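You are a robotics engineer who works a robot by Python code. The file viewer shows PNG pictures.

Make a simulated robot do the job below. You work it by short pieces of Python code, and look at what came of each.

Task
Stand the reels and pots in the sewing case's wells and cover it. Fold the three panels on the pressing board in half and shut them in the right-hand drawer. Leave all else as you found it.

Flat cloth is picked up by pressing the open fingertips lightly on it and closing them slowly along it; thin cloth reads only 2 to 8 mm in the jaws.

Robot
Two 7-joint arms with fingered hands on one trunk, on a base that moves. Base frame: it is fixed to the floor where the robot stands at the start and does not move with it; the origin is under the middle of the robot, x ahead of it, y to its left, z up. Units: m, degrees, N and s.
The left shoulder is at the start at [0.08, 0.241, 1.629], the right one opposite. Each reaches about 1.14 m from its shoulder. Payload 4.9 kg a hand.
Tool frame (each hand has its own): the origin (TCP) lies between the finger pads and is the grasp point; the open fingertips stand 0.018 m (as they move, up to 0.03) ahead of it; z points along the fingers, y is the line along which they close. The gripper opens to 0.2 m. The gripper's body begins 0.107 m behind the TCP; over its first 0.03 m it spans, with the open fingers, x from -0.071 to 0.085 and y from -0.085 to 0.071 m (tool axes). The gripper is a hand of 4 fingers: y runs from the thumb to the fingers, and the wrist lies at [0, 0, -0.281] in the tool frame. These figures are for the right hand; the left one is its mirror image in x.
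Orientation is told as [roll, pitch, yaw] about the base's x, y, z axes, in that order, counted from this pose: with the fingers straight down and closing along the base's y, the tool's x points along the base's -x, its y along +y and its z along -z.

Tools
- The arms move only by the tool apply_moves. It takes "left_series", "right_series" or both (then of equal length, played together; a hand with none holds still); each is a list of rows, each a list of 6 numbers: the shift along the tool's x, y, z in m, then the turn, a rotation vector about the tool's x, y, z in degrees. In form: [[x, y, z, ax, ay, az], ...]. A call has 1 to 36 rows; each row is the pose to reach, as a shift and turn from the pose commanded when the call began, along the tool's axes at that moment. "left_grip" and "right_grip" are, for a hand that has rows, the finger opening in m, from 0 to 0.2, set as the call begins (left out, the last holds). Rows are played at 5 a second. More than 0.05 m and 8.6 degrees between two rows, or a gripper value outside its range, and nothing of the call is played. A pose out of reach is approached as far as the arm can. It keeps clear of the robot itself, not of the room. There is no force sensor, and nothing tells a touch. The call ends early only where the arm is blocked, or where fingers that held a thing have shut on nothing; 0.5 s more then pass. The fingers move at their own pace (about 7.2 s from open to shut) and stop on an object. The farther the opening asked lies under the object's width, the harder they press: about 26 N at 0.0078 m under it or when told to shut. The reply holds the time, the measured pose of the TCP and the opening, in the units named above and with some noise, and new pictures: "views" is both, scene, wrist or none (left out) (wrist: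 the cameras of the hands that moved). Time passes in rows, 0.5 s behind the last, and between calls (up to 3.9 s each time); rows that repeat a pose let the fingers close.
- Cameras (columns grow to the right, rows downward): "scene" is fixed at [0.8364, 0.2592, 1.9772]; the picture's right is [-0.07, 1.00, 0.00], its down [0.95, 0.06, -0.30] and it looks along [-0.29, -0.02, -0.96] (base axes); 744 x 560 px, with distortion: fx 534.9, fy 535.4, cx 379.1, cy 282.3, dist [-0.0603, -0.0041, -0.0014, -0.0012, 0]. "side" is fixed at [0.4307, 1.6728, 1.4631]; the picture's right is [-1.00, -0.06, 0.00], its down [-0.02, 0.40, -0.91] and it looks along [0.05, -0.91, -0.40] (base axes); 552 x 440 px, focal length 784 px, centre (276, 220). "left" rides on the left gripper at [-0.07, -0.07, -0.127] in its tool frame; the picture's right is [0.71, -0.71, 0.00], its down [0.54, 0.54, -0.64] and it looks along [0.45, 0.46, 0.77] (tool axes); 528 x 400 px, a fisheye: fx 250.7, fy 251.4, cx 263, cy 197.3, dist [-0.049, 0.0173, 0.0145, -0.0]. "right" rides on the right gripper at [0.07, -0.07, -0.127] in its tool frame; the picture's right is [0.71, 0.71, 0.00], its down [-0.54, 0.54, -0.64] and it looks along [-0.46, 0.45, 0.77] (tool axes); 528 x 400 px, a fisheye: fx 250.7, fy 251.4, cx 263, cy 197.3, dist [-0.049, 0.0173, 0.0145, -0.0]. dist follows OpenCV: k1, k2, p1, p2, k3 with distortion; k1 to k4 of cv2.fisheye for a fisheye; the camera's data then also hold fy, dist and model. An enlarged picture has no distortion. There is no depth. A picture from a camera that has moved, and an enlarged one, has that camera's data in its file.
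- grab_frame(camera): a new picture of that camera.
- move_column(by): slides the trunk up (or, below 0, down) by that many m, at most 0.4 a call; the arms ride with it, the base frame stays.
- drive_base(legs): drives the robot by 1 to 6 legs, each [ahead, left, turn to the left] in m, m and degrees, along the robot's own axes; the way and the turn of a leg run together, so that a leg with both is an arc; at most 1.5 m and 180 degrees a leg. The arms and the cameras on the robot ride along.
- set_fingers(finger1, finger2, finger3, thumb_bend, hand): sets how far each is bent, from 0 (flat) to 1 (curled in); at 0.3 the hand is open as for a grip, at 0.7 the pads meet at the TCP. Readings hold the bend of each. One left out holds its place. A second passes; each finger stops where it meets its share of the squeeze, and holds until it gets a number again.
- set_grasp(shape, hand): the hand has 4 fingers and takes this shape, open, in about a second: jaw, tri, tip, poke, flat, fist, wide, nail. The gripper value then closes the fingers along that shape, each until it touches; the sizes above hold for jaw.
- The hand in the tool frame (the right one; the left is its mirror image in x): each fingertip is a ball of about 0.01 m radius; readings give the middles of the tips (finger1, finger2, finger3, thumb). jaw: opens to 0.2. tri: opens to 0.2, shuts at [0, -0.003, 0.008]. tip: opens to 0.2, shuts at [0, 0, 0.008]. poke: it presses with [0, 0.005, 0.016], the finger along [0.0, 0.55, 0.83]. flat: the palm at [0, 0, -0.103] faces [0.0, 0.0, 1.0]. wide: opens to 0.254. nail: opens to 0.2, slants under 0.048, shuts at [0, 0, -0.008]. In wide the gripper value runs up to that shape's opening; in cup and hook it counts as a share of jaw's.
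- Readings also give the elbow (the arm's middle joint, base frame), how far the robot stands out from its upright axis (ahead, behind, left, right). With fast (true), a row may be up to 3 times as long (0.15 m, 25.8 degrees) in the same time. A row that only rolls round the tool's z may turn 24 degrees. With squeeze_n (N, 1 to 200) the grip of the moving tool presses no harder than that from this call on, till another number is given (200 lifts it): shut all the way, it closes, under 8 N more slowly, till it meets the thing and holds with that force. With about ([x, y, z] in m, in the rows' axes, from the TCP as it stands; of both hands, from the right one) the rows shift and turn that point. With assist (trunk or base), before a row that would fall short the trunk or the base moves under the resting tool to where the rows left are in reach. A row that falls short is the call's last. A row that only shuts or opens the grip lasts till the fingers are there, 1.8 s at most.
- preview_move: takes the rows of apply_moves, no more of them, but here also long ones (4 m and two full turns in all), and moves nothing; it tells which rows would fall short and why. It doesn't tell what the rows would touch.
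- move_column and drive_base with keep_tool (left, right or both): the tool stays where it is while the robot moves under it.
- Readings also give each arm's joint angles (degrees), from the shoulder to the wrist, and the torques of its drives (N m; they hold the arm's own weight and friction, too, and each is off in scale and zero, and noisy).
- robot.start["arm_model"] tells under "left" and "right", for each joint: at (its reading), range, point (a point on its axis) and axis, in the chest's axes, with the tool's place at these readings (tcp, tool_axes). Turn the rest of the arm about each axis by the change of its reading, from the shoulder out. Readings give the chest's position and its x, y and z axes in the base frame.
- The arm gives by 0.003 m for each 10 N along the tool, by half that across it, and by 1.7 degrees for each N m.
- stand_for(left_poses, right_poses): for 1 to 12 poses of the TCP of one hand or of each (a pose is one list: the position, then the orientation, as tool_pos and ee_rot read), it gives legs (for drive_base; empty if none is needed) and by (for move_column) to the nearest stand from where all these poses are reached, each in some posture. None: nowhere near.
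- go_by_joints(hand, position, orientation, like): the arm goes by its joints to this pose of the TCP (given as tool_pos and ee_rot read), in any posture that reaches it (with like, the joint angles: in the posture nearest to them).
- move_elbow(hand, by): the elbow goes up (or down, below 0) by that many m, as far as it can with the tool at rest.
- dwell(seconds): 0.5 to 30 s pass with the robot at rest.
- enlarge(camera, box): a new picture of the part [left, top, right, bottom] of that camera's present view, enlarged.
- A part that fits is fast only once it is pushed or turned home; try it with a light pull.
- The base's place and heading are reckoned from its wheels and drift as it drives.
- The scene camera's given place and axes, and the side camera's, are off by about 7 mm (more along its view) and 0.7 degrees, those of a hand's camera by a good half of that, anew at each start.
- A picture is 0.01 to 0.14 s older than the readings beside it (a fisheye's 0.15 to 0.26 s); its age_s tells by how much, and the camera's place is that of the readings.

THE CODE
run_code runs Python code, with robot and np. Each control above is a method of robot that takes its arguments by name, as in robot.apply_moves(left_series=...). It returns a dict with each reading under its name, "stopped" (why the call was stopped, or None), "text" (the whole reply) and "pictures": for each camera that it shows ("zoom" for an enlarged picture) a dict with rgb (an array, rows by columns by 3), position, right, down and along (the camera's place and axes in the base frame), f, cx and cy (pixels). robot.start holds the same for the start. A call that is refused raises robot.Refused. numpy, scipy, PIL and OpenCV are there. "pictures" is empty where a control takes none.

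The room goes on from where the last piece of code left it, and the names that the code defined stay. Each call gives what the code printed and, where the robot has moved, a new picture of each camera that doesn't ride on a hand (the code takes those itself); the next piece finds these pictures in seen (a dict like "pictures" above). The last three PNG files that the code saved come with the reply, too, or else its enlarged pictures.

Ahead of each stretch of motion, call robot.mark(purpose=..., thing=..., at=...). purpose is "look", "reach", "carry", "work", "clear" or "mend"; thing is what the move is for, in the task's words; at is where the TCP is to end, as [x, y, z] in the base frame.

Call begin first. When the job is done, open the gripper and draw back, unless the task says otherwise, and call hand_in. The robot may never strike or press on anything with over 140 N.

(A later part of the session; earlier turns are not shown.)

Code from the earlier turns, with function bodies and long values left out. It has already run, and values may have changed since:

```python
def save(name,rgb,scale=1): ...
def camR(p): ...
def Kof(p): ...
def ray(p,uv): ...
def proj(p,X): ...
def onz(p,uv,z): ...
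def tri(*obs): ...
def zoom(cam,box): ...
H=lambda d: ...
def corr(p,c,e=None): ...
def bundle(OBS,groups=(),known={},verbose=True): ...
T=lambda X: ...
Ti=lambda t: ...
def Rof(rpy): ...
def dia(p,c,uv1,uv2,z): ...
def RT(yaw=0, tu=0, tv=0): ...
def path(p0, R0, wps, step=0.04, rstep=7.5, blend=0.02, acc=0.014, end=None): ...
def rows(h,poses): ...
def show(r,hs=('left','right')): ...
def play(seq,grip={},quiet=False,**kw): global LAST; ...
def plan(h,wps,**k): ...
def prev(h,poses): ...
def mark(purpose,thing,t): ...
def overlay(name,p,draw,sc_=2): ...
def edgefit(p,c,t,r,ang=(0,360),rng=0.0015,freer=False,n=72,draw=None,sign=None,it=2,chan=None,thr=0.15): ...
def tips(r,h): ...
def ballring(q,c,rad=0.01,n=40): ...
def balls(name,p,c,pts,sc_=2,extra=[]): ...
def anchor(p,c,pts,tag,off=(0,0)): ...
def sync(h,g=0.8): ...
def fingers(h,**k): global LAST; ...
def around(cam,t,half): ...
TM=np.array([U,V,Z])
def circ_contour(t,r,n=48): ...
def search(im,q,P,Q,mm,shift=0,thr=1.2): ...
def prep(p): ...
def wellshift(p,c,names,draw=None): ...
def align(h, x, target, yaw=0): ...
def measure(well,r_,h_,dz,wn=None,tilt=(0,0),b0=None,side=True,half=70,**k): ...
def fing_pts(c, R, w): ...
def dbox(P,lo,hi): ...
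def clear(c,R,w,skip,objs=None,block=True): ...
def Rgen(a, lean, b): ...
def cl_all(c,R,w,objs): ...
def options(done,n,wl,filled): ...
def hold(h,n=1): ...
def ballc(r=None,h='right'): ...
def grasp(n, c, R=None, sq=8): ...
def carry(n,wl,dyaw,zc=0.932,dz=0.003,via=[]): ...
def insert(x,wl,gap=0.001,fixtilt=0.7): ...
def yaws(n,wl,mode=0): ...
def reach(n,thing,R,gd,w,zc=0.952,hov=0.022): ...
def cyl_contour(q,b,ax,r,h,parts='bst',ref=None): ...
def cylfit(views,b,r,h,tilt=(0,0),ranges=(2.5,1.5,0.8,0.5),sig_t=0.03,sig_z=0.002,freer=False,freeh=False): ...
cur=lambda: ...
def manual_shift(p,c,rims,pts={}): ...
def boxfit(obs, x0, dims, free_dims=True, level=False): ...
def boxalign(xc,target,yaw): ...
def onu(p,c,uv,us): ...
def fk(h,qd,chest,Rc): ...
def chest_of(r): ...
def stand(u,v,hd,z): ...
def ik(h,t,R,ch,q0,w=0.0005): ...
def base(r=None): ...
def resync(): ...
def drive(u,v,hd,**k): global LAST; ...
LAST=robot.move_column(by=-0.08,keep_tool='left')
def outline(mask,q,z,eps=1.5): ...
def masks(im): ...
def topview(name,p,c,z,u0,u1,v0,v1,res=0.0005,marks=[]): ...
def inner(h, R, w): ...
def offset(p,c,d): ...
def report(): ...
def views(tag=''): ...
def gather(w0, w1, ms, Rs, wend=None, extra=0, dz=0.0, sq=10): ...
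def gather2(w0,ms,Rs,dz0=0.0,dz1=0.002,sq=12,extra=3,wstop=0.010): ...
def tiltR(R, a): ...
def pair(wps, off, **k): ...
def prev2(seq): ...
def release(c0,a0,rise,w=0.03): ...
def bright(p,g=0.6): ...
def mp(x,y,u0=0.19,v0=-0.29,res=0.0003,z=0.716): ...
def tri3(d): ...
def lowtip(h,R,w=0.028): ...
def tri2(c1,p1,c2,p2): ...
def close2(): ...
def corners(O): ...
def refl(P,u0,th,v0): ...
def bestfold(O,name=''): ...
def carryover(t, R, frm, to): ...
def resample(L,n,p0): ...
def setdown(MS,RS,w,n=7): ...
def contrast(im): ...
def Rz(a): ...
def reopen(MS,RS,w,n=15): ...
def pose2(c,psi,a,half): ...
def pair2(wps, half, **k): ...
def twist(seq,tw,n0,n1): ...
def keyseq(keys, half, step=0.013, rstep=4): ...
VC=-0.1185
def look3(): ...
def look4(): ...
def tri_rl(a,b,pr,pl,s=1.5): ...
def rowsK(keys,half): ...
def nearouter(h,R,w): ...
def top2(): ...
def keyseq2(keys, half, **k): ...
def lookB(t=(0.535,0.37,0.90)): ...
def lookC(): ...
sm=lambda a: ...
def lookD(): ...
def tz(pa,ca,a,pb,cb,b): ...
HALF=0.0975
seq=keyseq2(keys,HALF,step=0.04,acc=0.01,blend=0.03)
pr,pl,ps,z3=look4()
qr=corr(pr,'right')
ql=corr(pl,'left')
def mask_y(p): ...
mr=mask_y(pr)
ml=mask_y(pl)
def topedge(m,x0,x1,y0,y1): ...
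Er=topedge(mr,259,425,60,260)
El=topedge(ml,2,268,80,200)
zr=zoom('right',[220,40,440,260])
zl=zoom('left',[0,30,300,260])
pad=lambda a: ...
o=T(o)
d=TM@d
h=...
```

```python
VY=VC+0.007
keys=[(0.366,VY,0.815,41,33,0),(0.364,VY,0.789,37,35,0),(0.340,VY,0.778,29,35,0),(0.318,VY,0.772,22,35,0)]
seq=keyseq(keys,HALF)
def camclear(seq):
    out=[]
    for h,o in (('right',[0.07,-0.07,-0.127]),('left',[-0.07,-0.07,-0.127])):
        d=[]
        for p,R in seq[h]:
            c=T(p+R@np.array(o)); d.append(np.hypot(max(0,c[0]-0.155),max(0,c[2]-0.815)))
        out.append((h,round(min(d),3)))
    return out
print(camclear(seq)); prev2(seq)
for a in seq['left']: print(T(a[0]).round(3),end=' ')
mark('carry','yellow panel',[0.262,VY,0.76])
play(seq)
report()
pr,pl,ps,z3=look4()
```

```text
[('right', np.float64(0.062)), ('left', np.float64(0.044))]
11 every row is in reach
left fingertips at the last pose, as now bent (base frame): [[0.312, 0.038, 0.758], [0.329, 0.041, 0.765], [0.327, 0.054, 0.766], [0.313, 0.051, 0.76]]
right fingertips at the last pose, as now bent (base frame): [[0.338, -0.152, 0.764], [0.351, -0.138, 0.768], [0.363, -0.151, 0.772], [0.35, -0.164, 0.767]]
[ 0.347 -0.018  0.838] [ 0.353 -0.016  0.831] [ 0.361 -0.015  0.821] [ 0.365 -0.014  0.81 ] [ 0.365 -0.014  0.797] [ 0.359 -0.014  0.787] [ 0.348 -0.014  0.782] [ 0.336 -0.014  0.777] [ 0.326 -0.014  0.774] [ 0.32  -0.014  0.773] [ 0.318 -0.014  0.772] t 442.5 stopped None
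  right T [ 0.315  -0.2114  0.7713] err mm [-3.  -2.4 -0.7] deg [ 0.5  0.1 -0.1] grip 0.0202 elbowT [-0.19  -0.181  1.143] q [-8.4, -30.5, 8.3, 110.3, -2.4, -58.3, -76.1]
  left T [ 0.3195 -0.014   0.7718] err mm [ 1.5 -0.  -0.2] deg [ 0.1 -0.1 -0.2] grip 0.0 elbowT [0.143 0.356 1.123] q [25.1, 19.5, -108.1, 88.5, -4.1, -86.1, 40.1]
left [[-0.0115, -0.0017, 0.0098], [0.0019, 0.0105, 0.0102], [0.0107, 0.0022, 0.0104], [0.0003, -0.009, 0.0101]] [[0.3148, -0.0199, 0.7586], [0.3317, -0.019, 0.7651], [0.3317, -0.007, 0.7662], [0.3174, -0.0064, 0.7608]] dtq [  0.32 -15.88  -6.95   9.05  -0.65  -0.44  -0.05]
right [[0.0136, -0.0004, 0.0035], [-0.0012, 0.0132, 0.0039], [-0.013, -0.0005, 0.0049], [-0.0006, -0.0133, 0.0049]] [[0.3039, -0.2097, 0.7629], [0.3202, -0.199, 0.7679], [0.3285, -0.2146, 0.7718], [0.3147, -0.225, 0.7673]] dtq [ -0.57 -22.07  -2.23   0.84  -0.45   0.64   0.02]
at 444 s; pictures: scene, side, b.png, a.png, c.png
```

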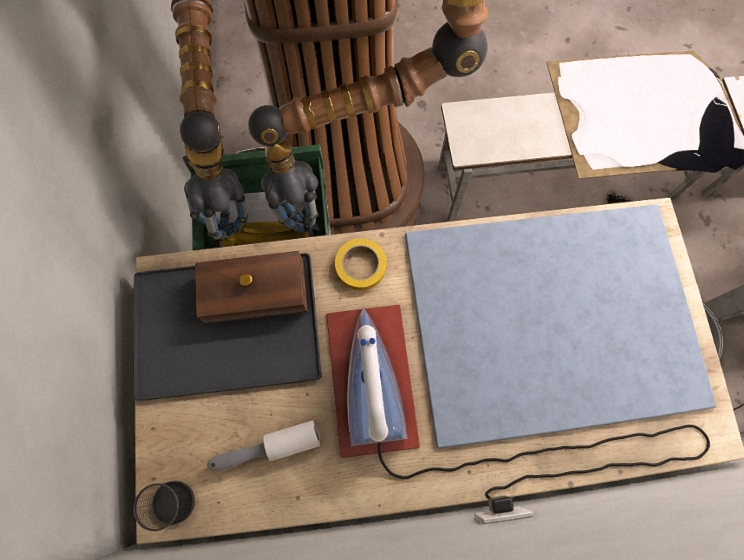

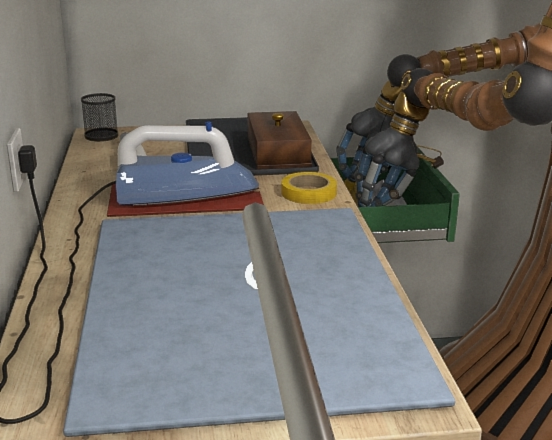

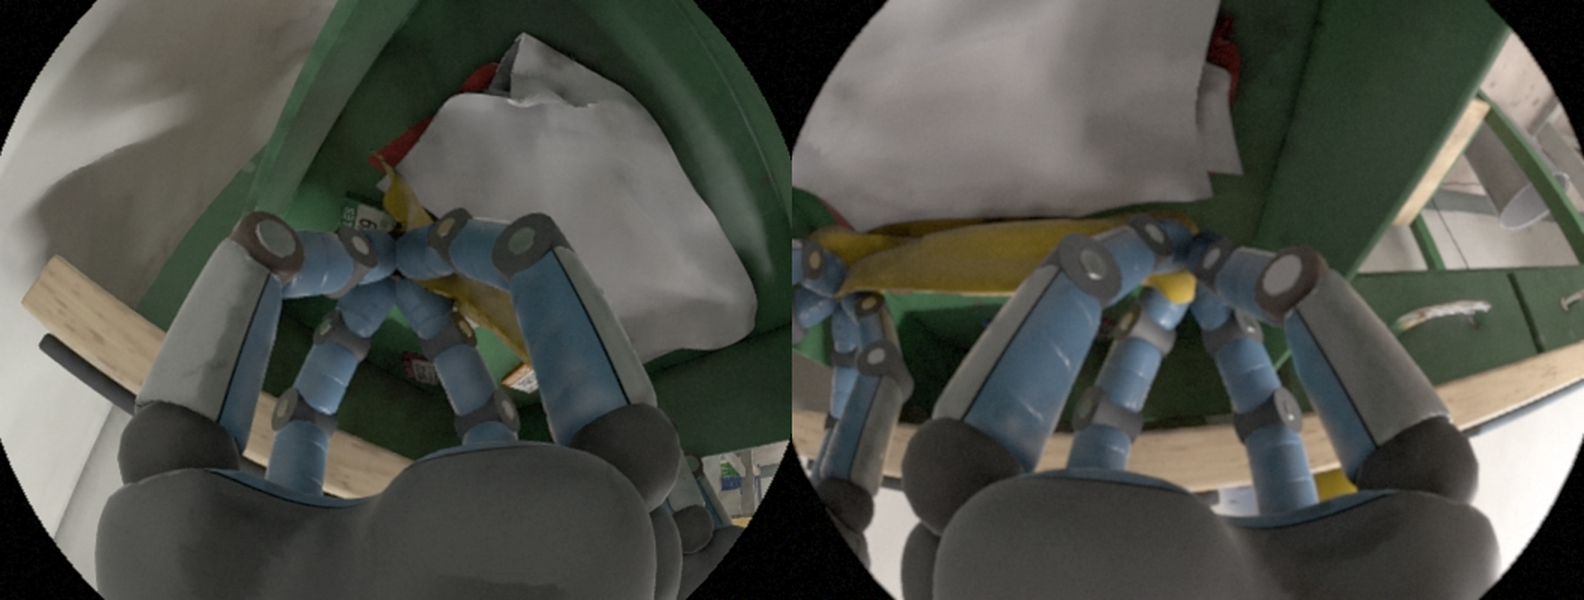

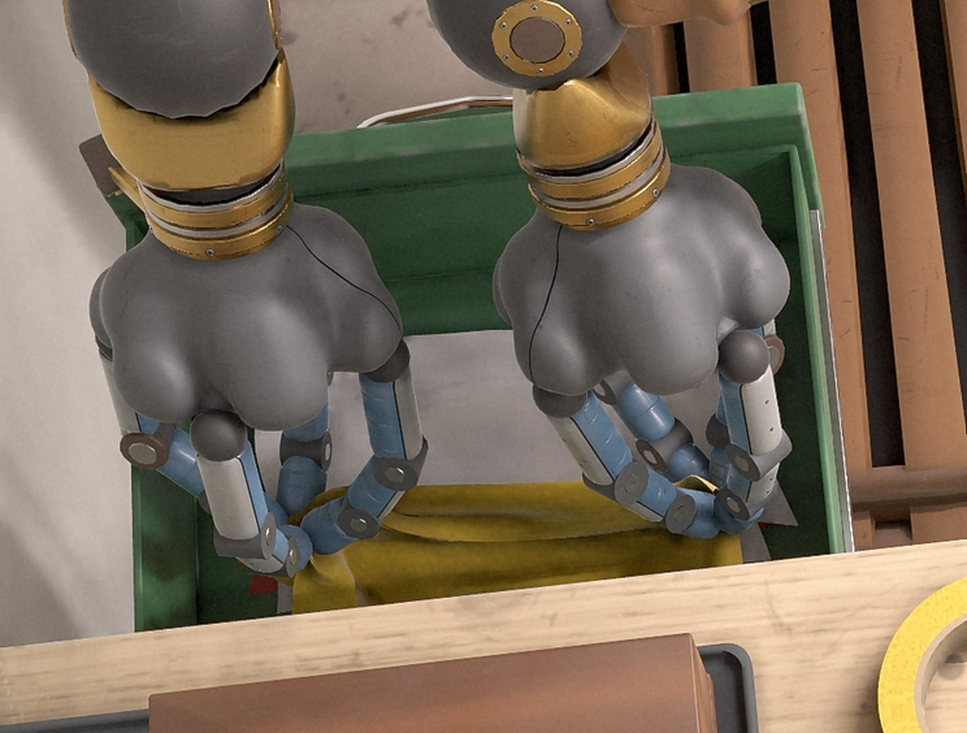

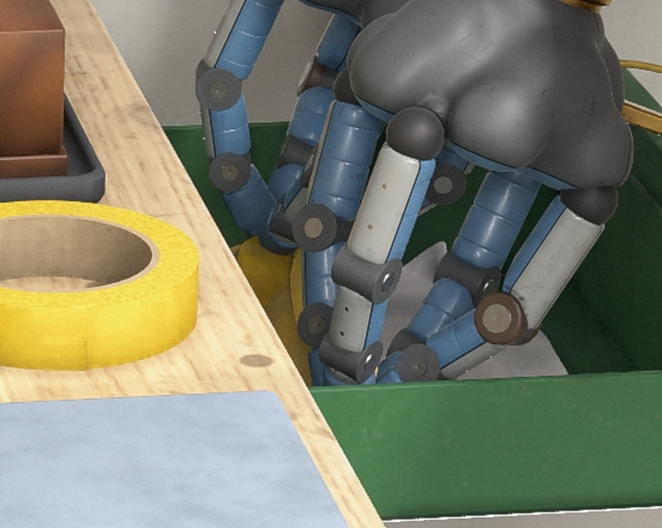

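```python
zr=zoom('right',[225,80,345,200]); zl=zoom('left',[0,100,140,240])
h=max(zr['rgb'].shape[0],zl['rgb'].shape[0]); pad=lambda a:np.pad(a,((0,h-a.shape[0]),(0,0),(0,0)))
save('a.png',np.hstack([pad(bright(zr,0.6)['rgb']),pad(bright(zl,0.6)['rgb'])]),1.5)
zr2=zoom('right',[250,150,400,300]); zl2=zoom('left',[160,90,320,250])
save('b.png',np.hstack([pad(bright(zr2,0.6)['rgb']),pad(bright(zl2,0.6)['rgb'])]),1.5)
```

```text
at 444 s; pictures: a.png, b.png
```

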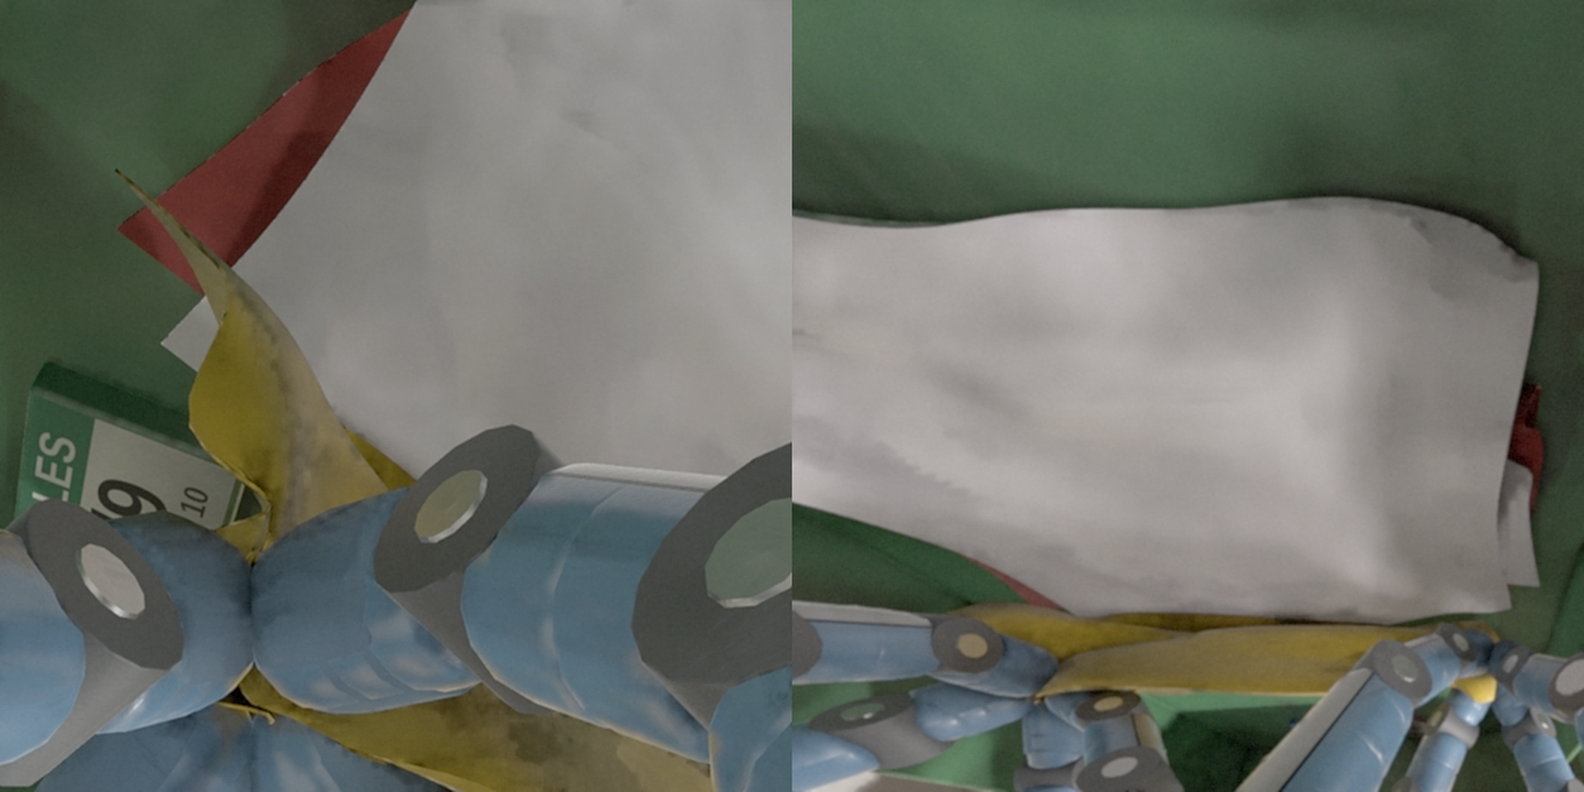

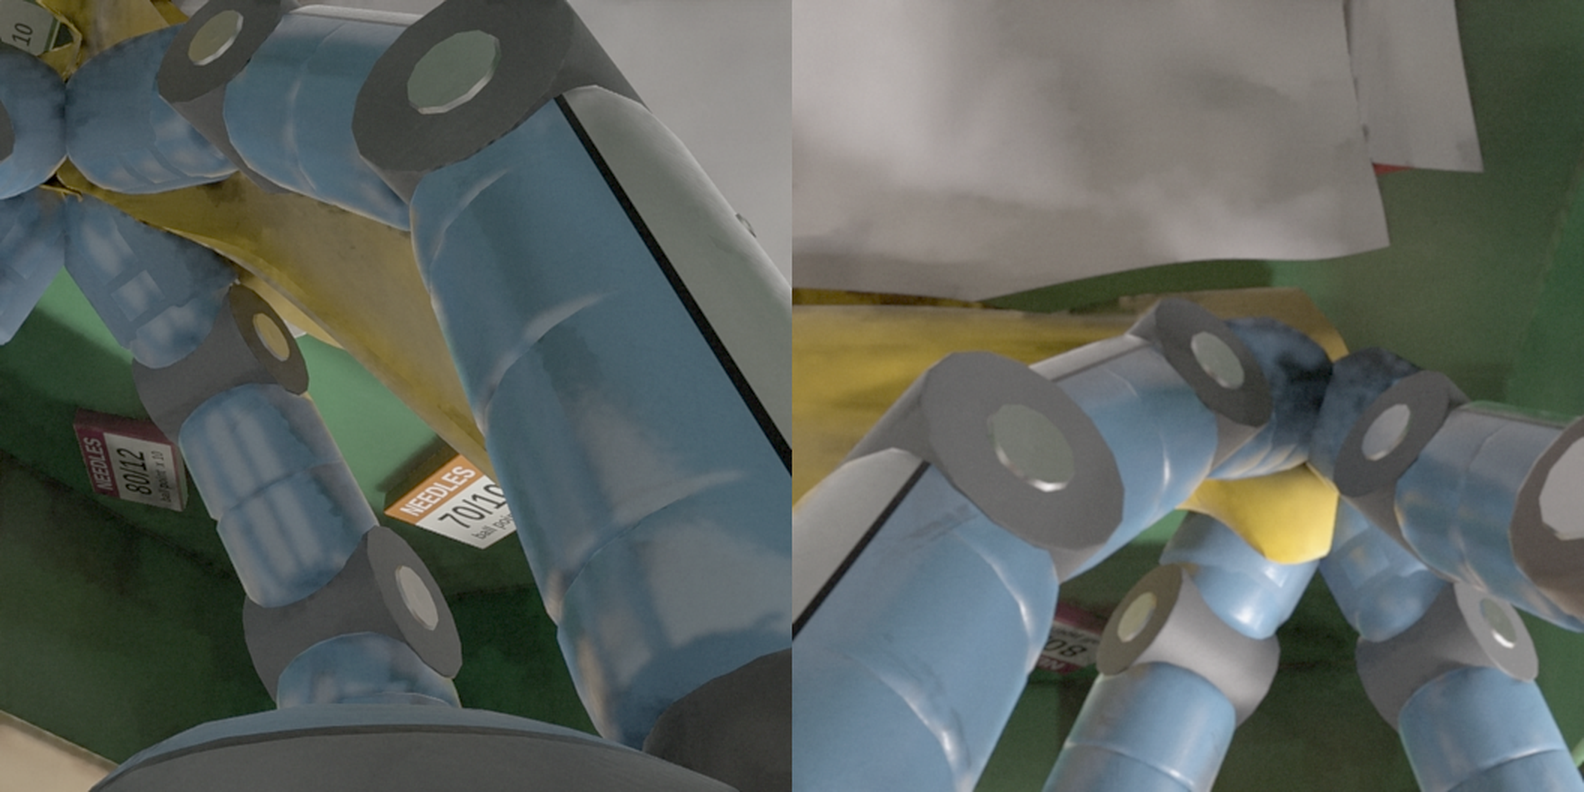

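```python
keys=[(0.290,VY,0.769,15,36,0),(0.262,VY,0.761,9,36,0)]
seq=keyseq(keys,HALF)
print(camclear(seq)); prev2(seq)
play(seq)
report()
pr,pl,ps,z3=look3()
```

```text
[('right', np.float64(0.062)), ('left', np.float64(0.044))]
8 every row is in reach
left fingertips at the last pose, as now bent (base frame): [[0.255, 0.027, 0.748], [0.272, 0.03, 0.751], [0.27, 0.043, 0.753], [0.255, 0.041, 0.75]]
right fingertips at the last pose, as now bent (base frame): [[0.281, -0.162, 0.755], [0.295, -0.148, 0.756], [0.307, -0.161, 0.758], [0.295, -0.174, 0.756]]
t 446.1 stopped None
  right T [ 0.2596 -0.2116  0.7607] err mm [-2.4 -2.6 -0.3] deg [ 0.4 -0.1  0. ] grip 0.0183 elbowT [-0.188 -0.185  1.142] q [-9.6, -30.2, 9.0, 111.0, -1.6, -72.1, -78.3]
  left T [ 0.2633 -0.0147  0.7604] err mm [ 1.3 -0.7 -0.6] deg [ 0.4 -0.1  0. ] grip 0.0 elbowT [0.126 0.352 1.118] q [27.0, 16.9, -106.1, 88.8, 6.1, -88.7, 34.6]
left [[-0.0115, -0.0017, 0.0098], [0.0019, 0.0105, 0.0102], [0.0107, 0.0022, 0.0104], [0.0003, -0.009, 0.0101]] [[0.2557, -0.0204, 0.7485], [0.2736, -0.0196, 0.7511], [0.2738, -0.0075, 0.7523], [0.2587, -0.007, 0.7502]] dtq [  0.53 -16.92  -8.06   9.11  -0.3   -0.41  -0.02]
right [[0.0132, -0.0008, 0.0037], [-0.0007, 0.0128, 0.0055], [-0.013, -0.0005, 0.0049], [0.0001, -0.0133, 0.0057]] [[0.2473, -0.2107, 0.7549], [0.2634, -0.1997, 0.7545], [0.273, -0.2146, 0.7582], [0.2582, -0.2252, 0.756]] dtq [ -0.29 -21.89  -2.     0.21  -0.33   0.18  -0.02]
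at 446 s; pictures: scene, side, b.png, a.png, c.png
```

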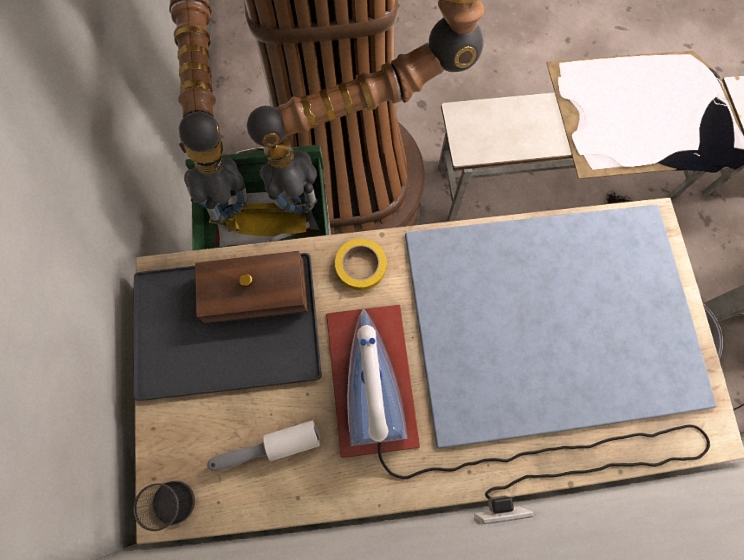

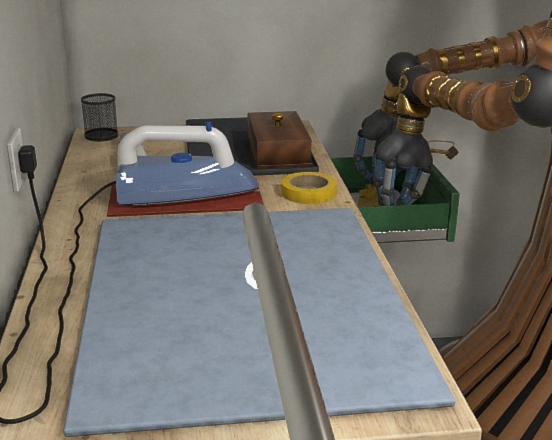

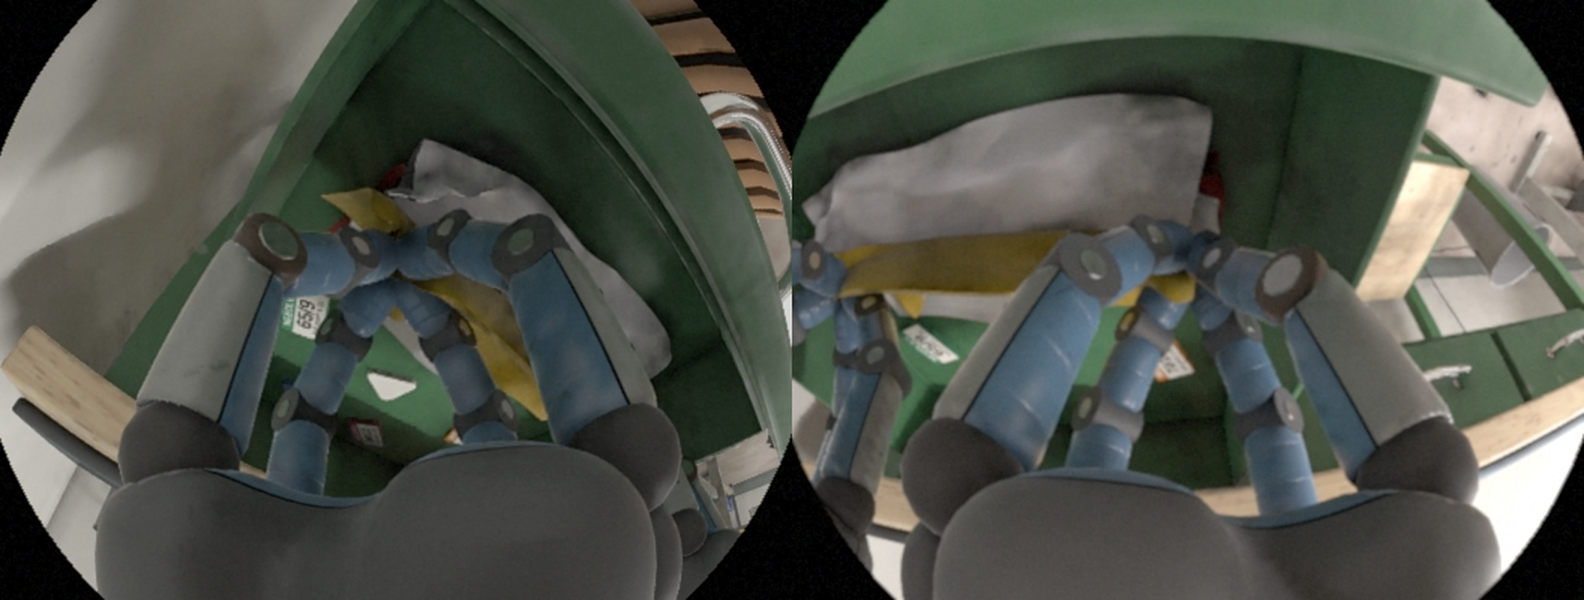

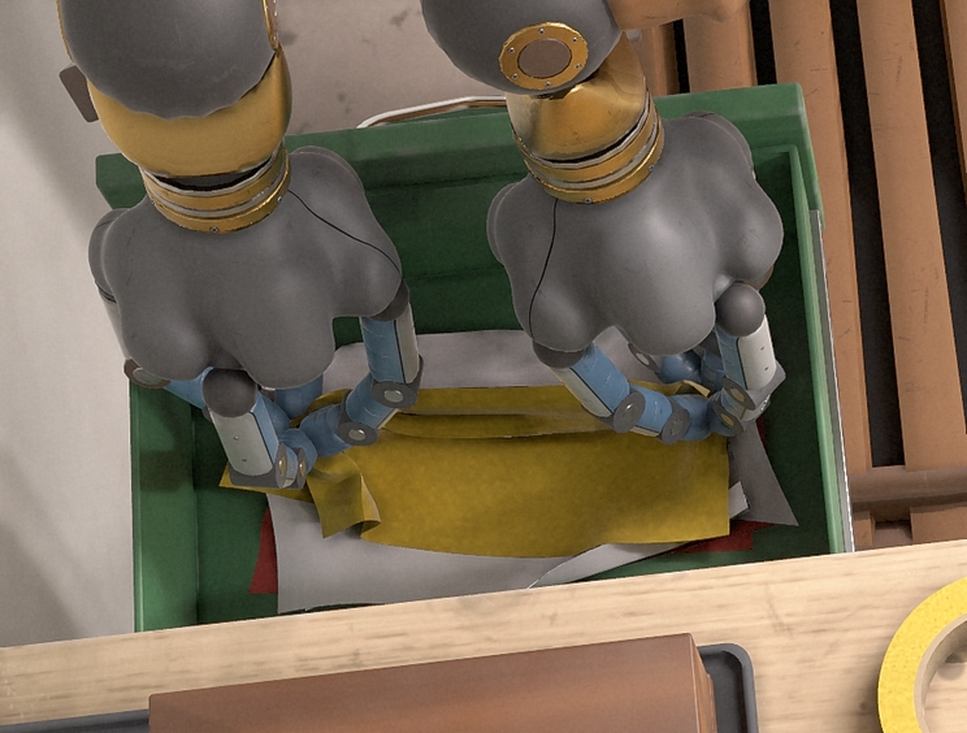

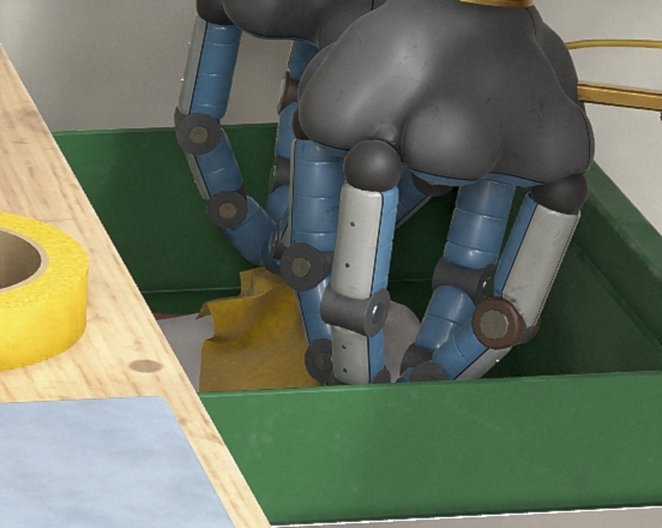

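```python
zs=zoom('scene',[255,200,325,250]); save('a.png',bright(zs,0.7)['rgb'],1.6)
zr=zoom('right',[240,170,400,320]); zl=zoom('left',[50,150,300,280])
h=max(zr['rgb'].shape[0],zl['rgb'].shape[0]); pad=lambda a:np.pad(a,((0,h-a.shape[0]),(0,0),(0,0)))
save('b.png',np.hstack([pad(bright(zr,0.6)['rgb']),pad(bright(zl,0.6)['rgb'])]),1.6)
zs2=zoom('scene',[200,200,270,250]); save('c.png',bright(zs2,0.7)['rgb'],1.4)
```

```text
at 446 s; pictures: a.png, b.png, c.png
```

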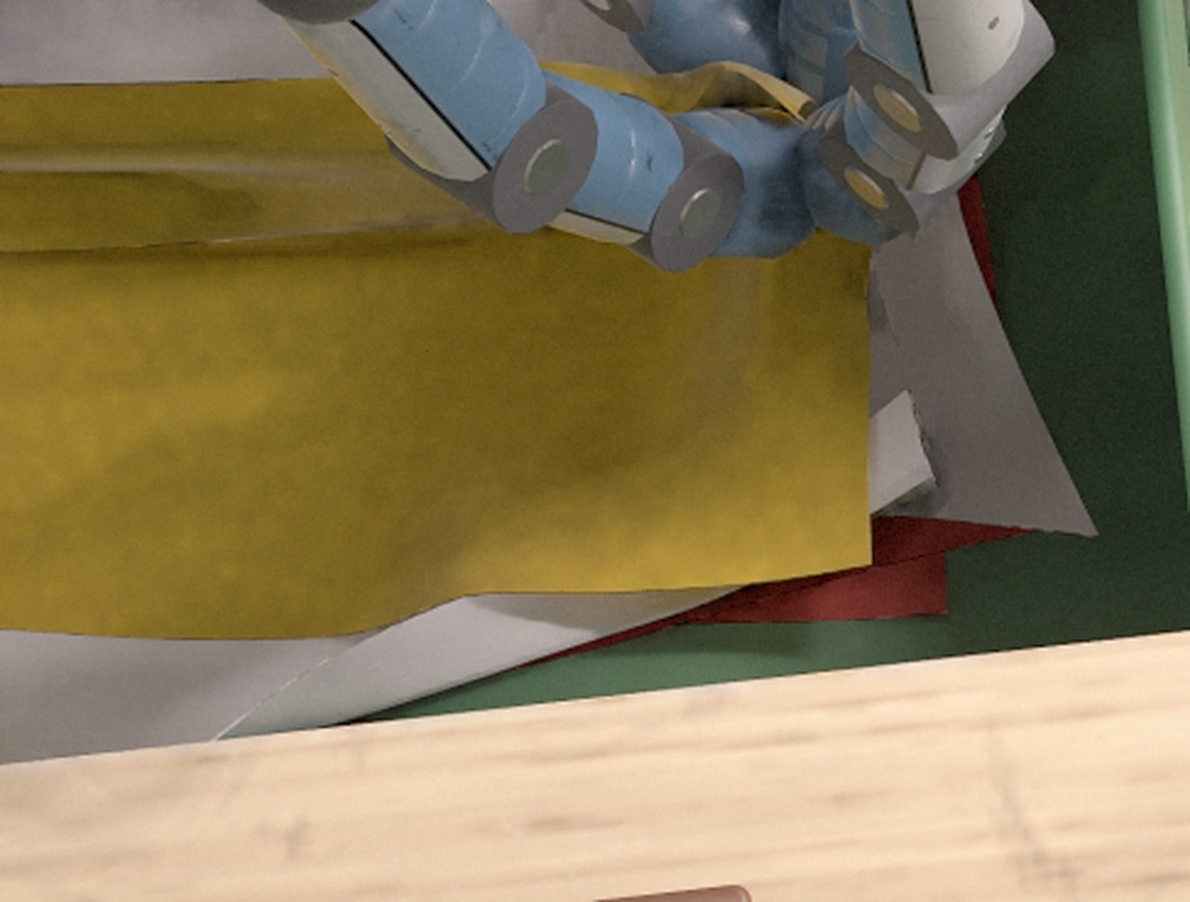

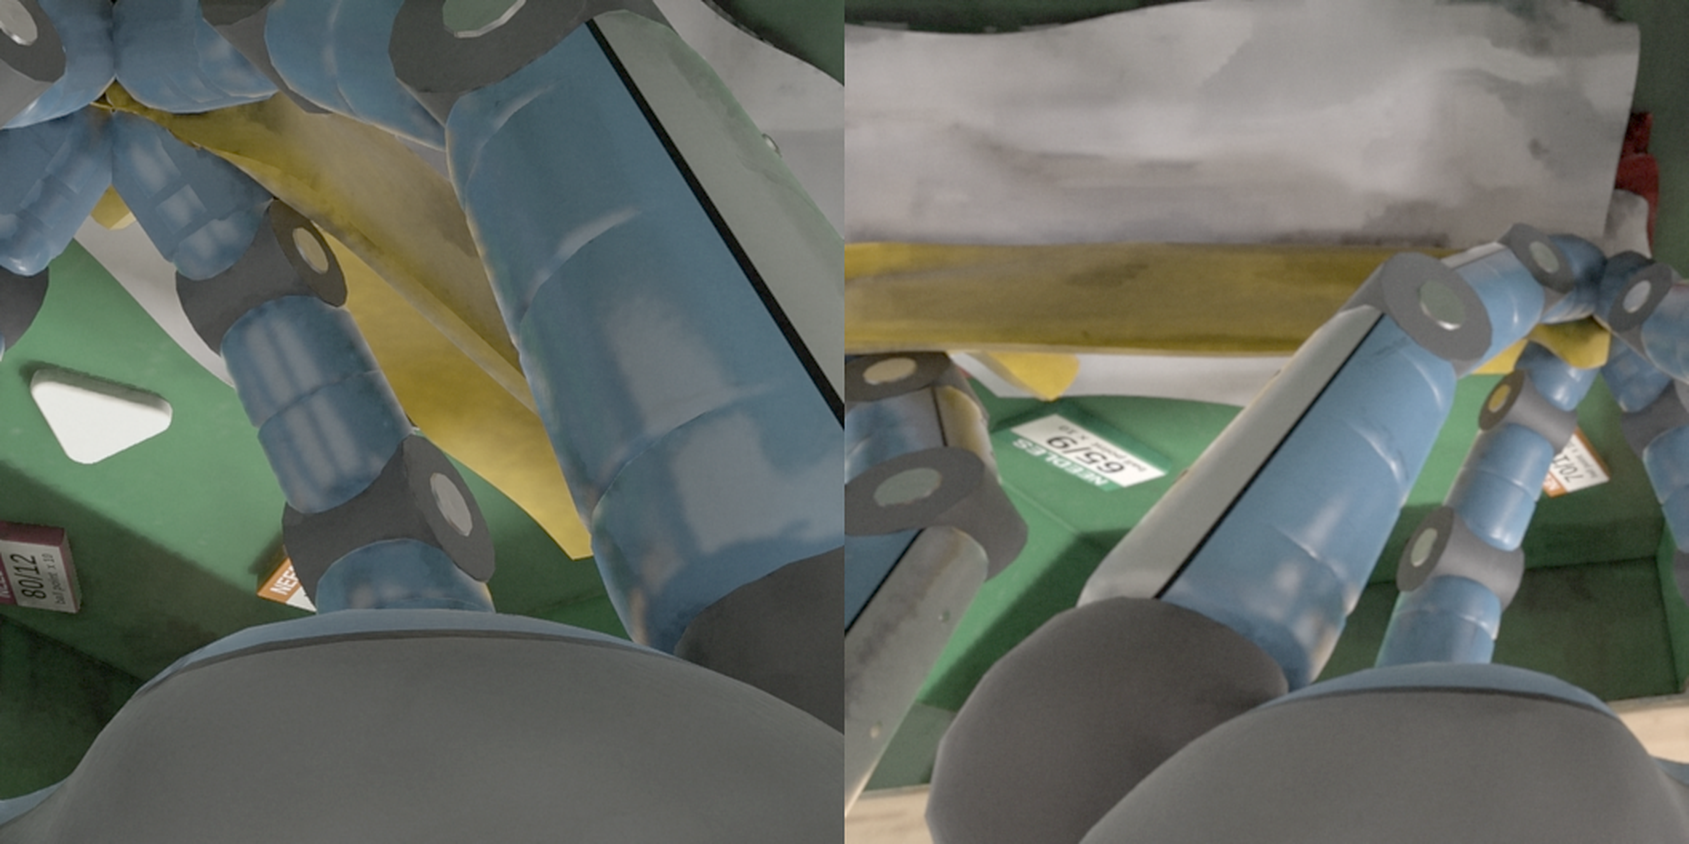

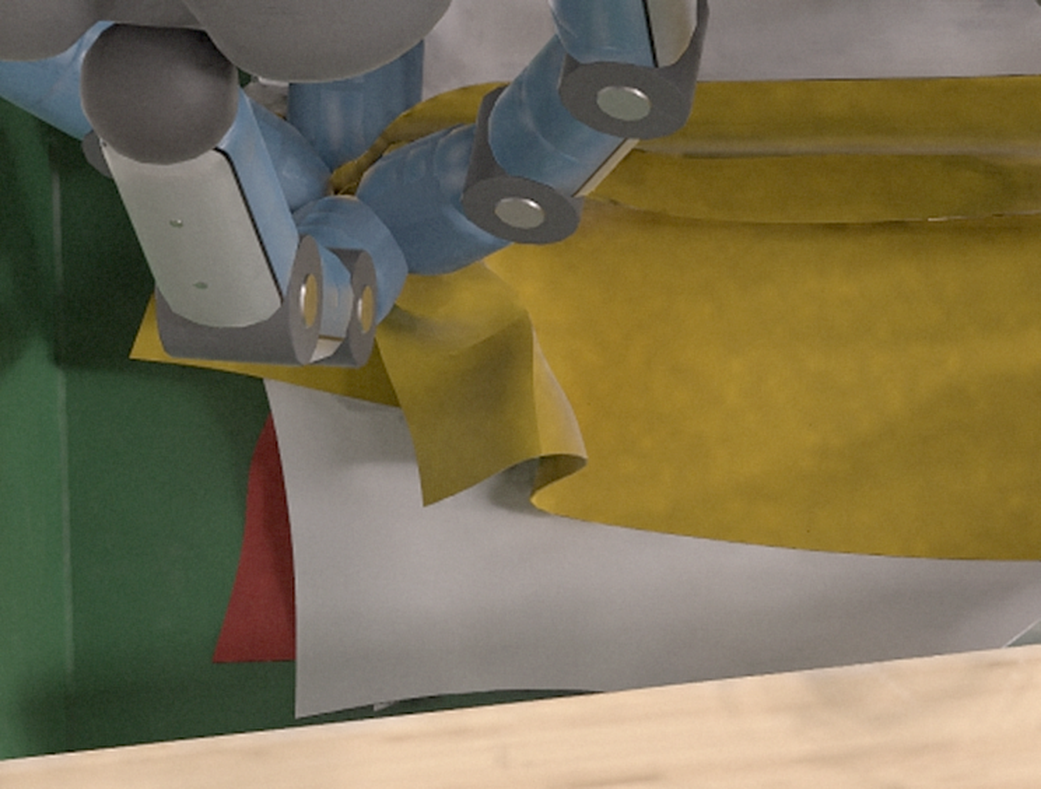

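```python
mark('mend','white panel',[0.312,VY,0.76])
keys=[(0.288,VY,0.758,10,32,0),(0.314,VY,0.760,17,28,0)]
seq=keyseq(keys,HALF,step=0.011)
print(camclear(seq)); prev2(seq)
play(seq)
report()
pr,pl,ps,z3=look4()
zs=zoom('scene',[200,180,330,255]); save('a.png',bright(zs,0.7)['rgb'],1.6)
```

```text
[('right', np.float64(0.058)), ('left', np.float64(0.046))]
7 every row is in reach
left fingertips at the last pose, as now bent (base frame): [[0.307, 0.037, 0.746], [0.325, 0.04, 0.752], [0.323, 0.053, 0.753], [0.308, 0.05, 0.749]]
right fingertips at the last pose, as now bent (base frame): [[0.333, -0.151, 0.752], [0.349, -0.141, 0.756], [0.358, -0.152, 0.758], [0.345, -0.163, 0.755]]
t 448.3 stopped None
  right T [ 0.3108 -0.212   0.7596] err mm [-3.2 -3.  -0.4] deg [ 0.2  0.1 -0.2] grip 0.0172 elbowT [-0.173 -0.173  1.134] q [-6.9, -27.9, 7.8, 108.5, -2.6, -63.9, -70.9]
  left T [ 0.3155 -0.0138  0.7597] err mm [ 1.5  0.2 -0.3] deg [ 0.1 -0.2  0.1] grip 0.0 elbowT [0.137 0.35  1.121] q [24.3, 18.3, -104.0, 86.5, -0.2, -85.2, 36.3]
left [[-0.0115, -0.0027, 0.0096], [0.0019, 0.0105, 0.0102], [0.0107, 0.0022, 0.0104], [0.0003, -0.009, 0.0101]] [[0.3089, -0.019, 0.747], [0.3271, -0.0188, 0.752], [0.3271, -0.0067, 0.7531], [0.3124, -0.0062, 0.749]] dtq [  1.22 -15.27  -7.47   9.35  -0.6   -0.33  -0.02]
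right [[0.0132, -0.0008, 0.0037], [-0.0017, 0.0121, 0.0038], [-0.0123, 0.0007, 0.0044], [0.0001, -0.0133, 0.0057]] [[0.2997, -0.2092, 0.752], [0.3172, -0.2014, 0.7564], [0.3235, -0.2154, 0.7592], [0.3082, -0.2252, 0.7542]] dtq [ -0.44 -20.66  -2.64   0.88  -0.27   0.65   0.03]
at 448 s; pictures: scene, side, b.png, c.png, a.png
```

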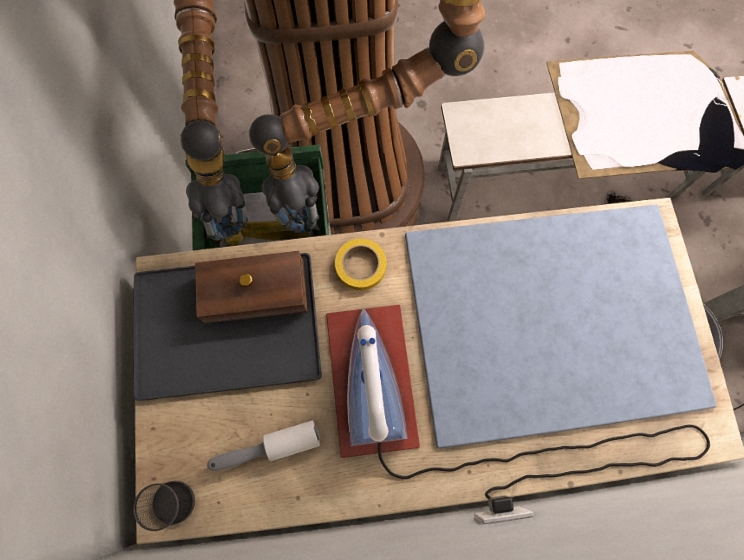

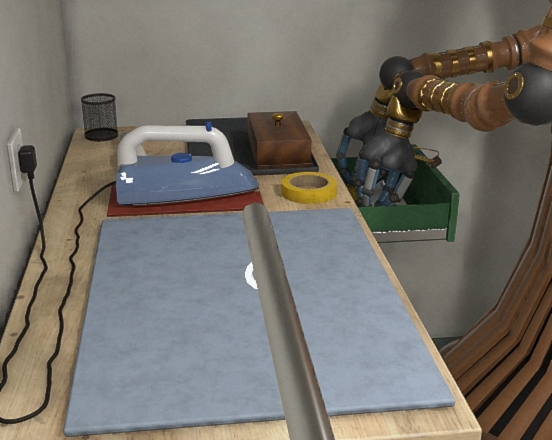

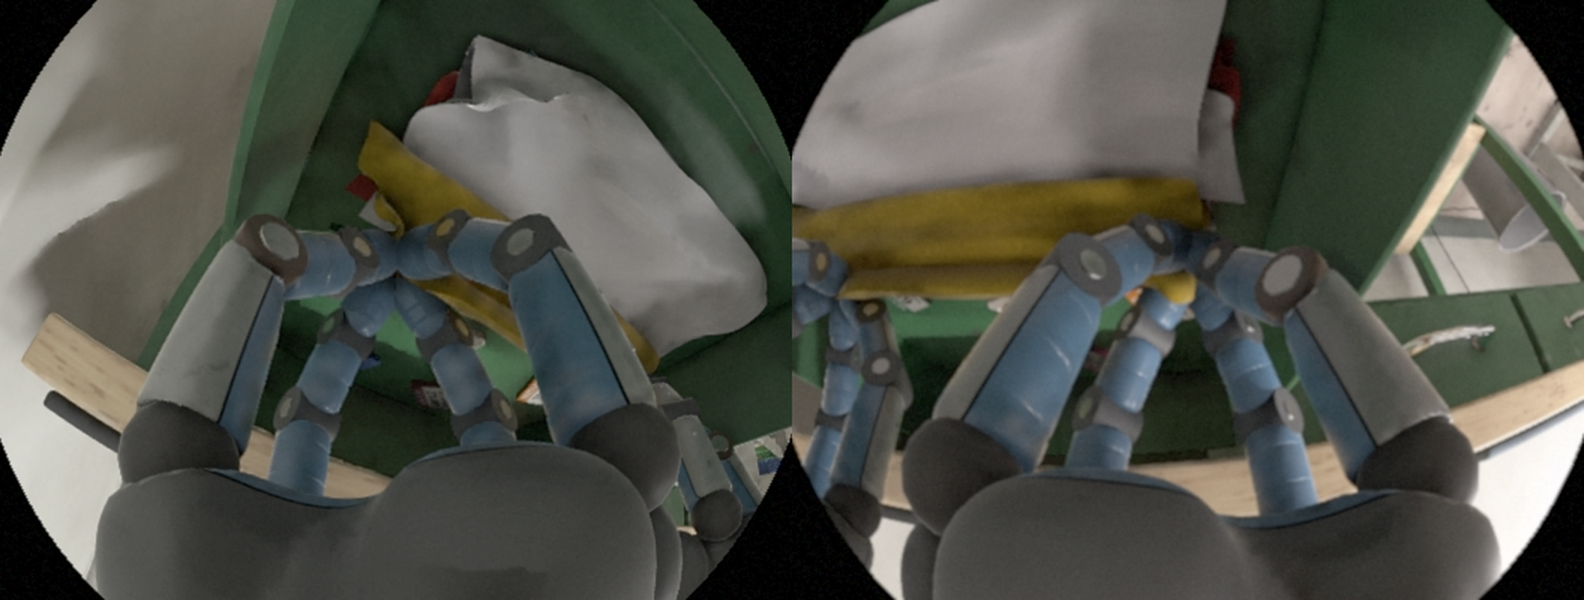

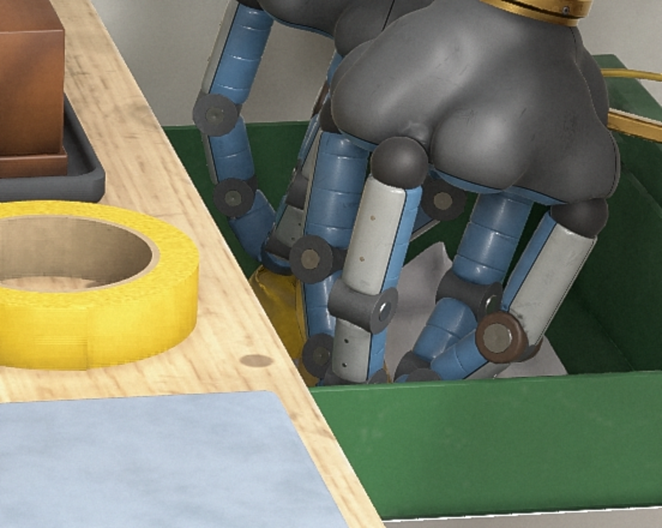

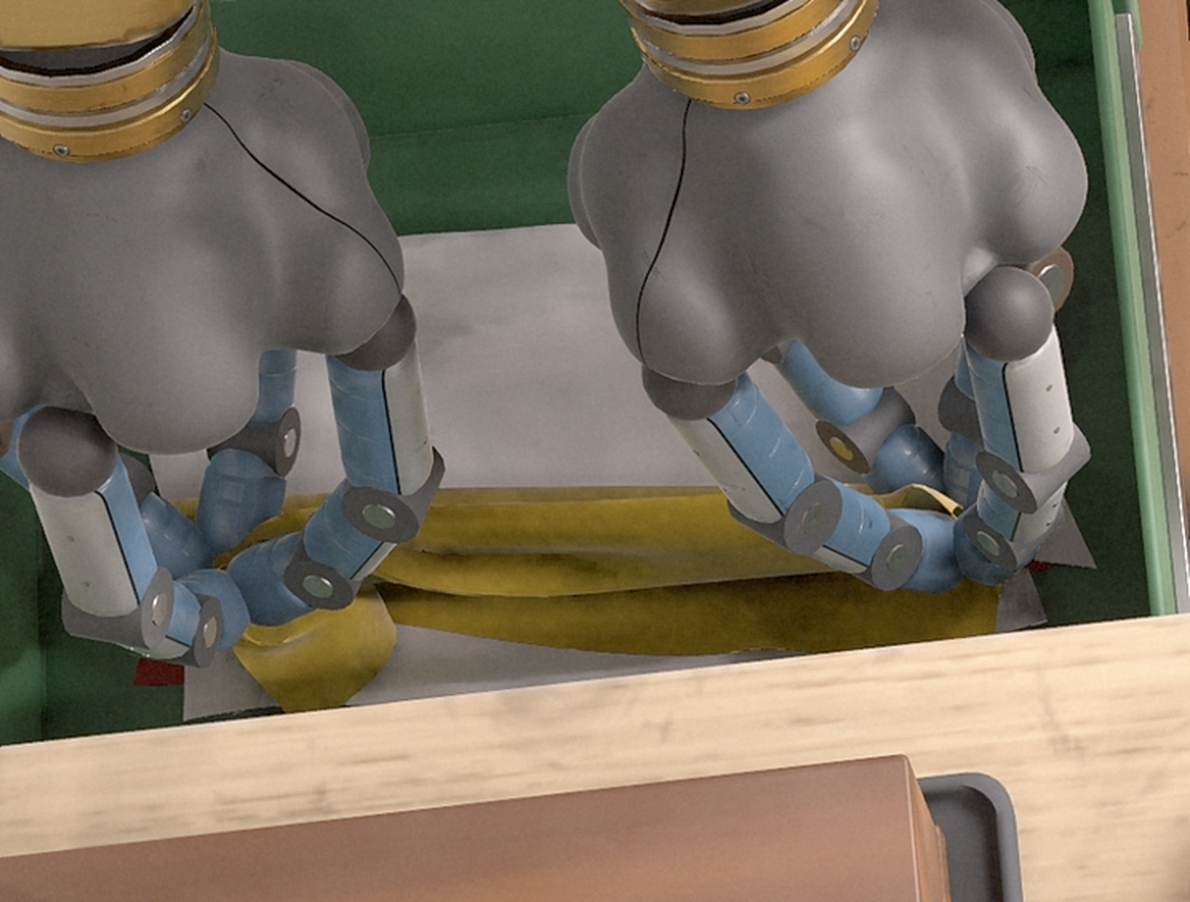

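```python
zs=zoom('scene',[255,205,325,250]); save('a.png',bright(zs,0.6)['rgb'],1.6)
zr=zoom('right',[210,50,450,290]); zl=zoom('left',[0,60,330,260])
h=max(zr['rgb'].shape[0],zl['rgb'].shape[0]); pad=lambda a:np.pad(a,((0,h-a.shape[0]),(0,0),(0,0)))
save('b.png',np.hstack([pad(bright(zr,0.6)['rgb']),pad(bright(zl,0.6)['rgb'])]),1.6)
zl2=zoom('left',[220,90,320,190]); save('c.png',bright(zl2,0.6)['rgb'],1.4)
qs=corr(zs,'scene'); print(zs['rgb'].shape)
```

```text
(564, 744, 3)
at 448 s; pictures: a.png, b.png, c.png
```

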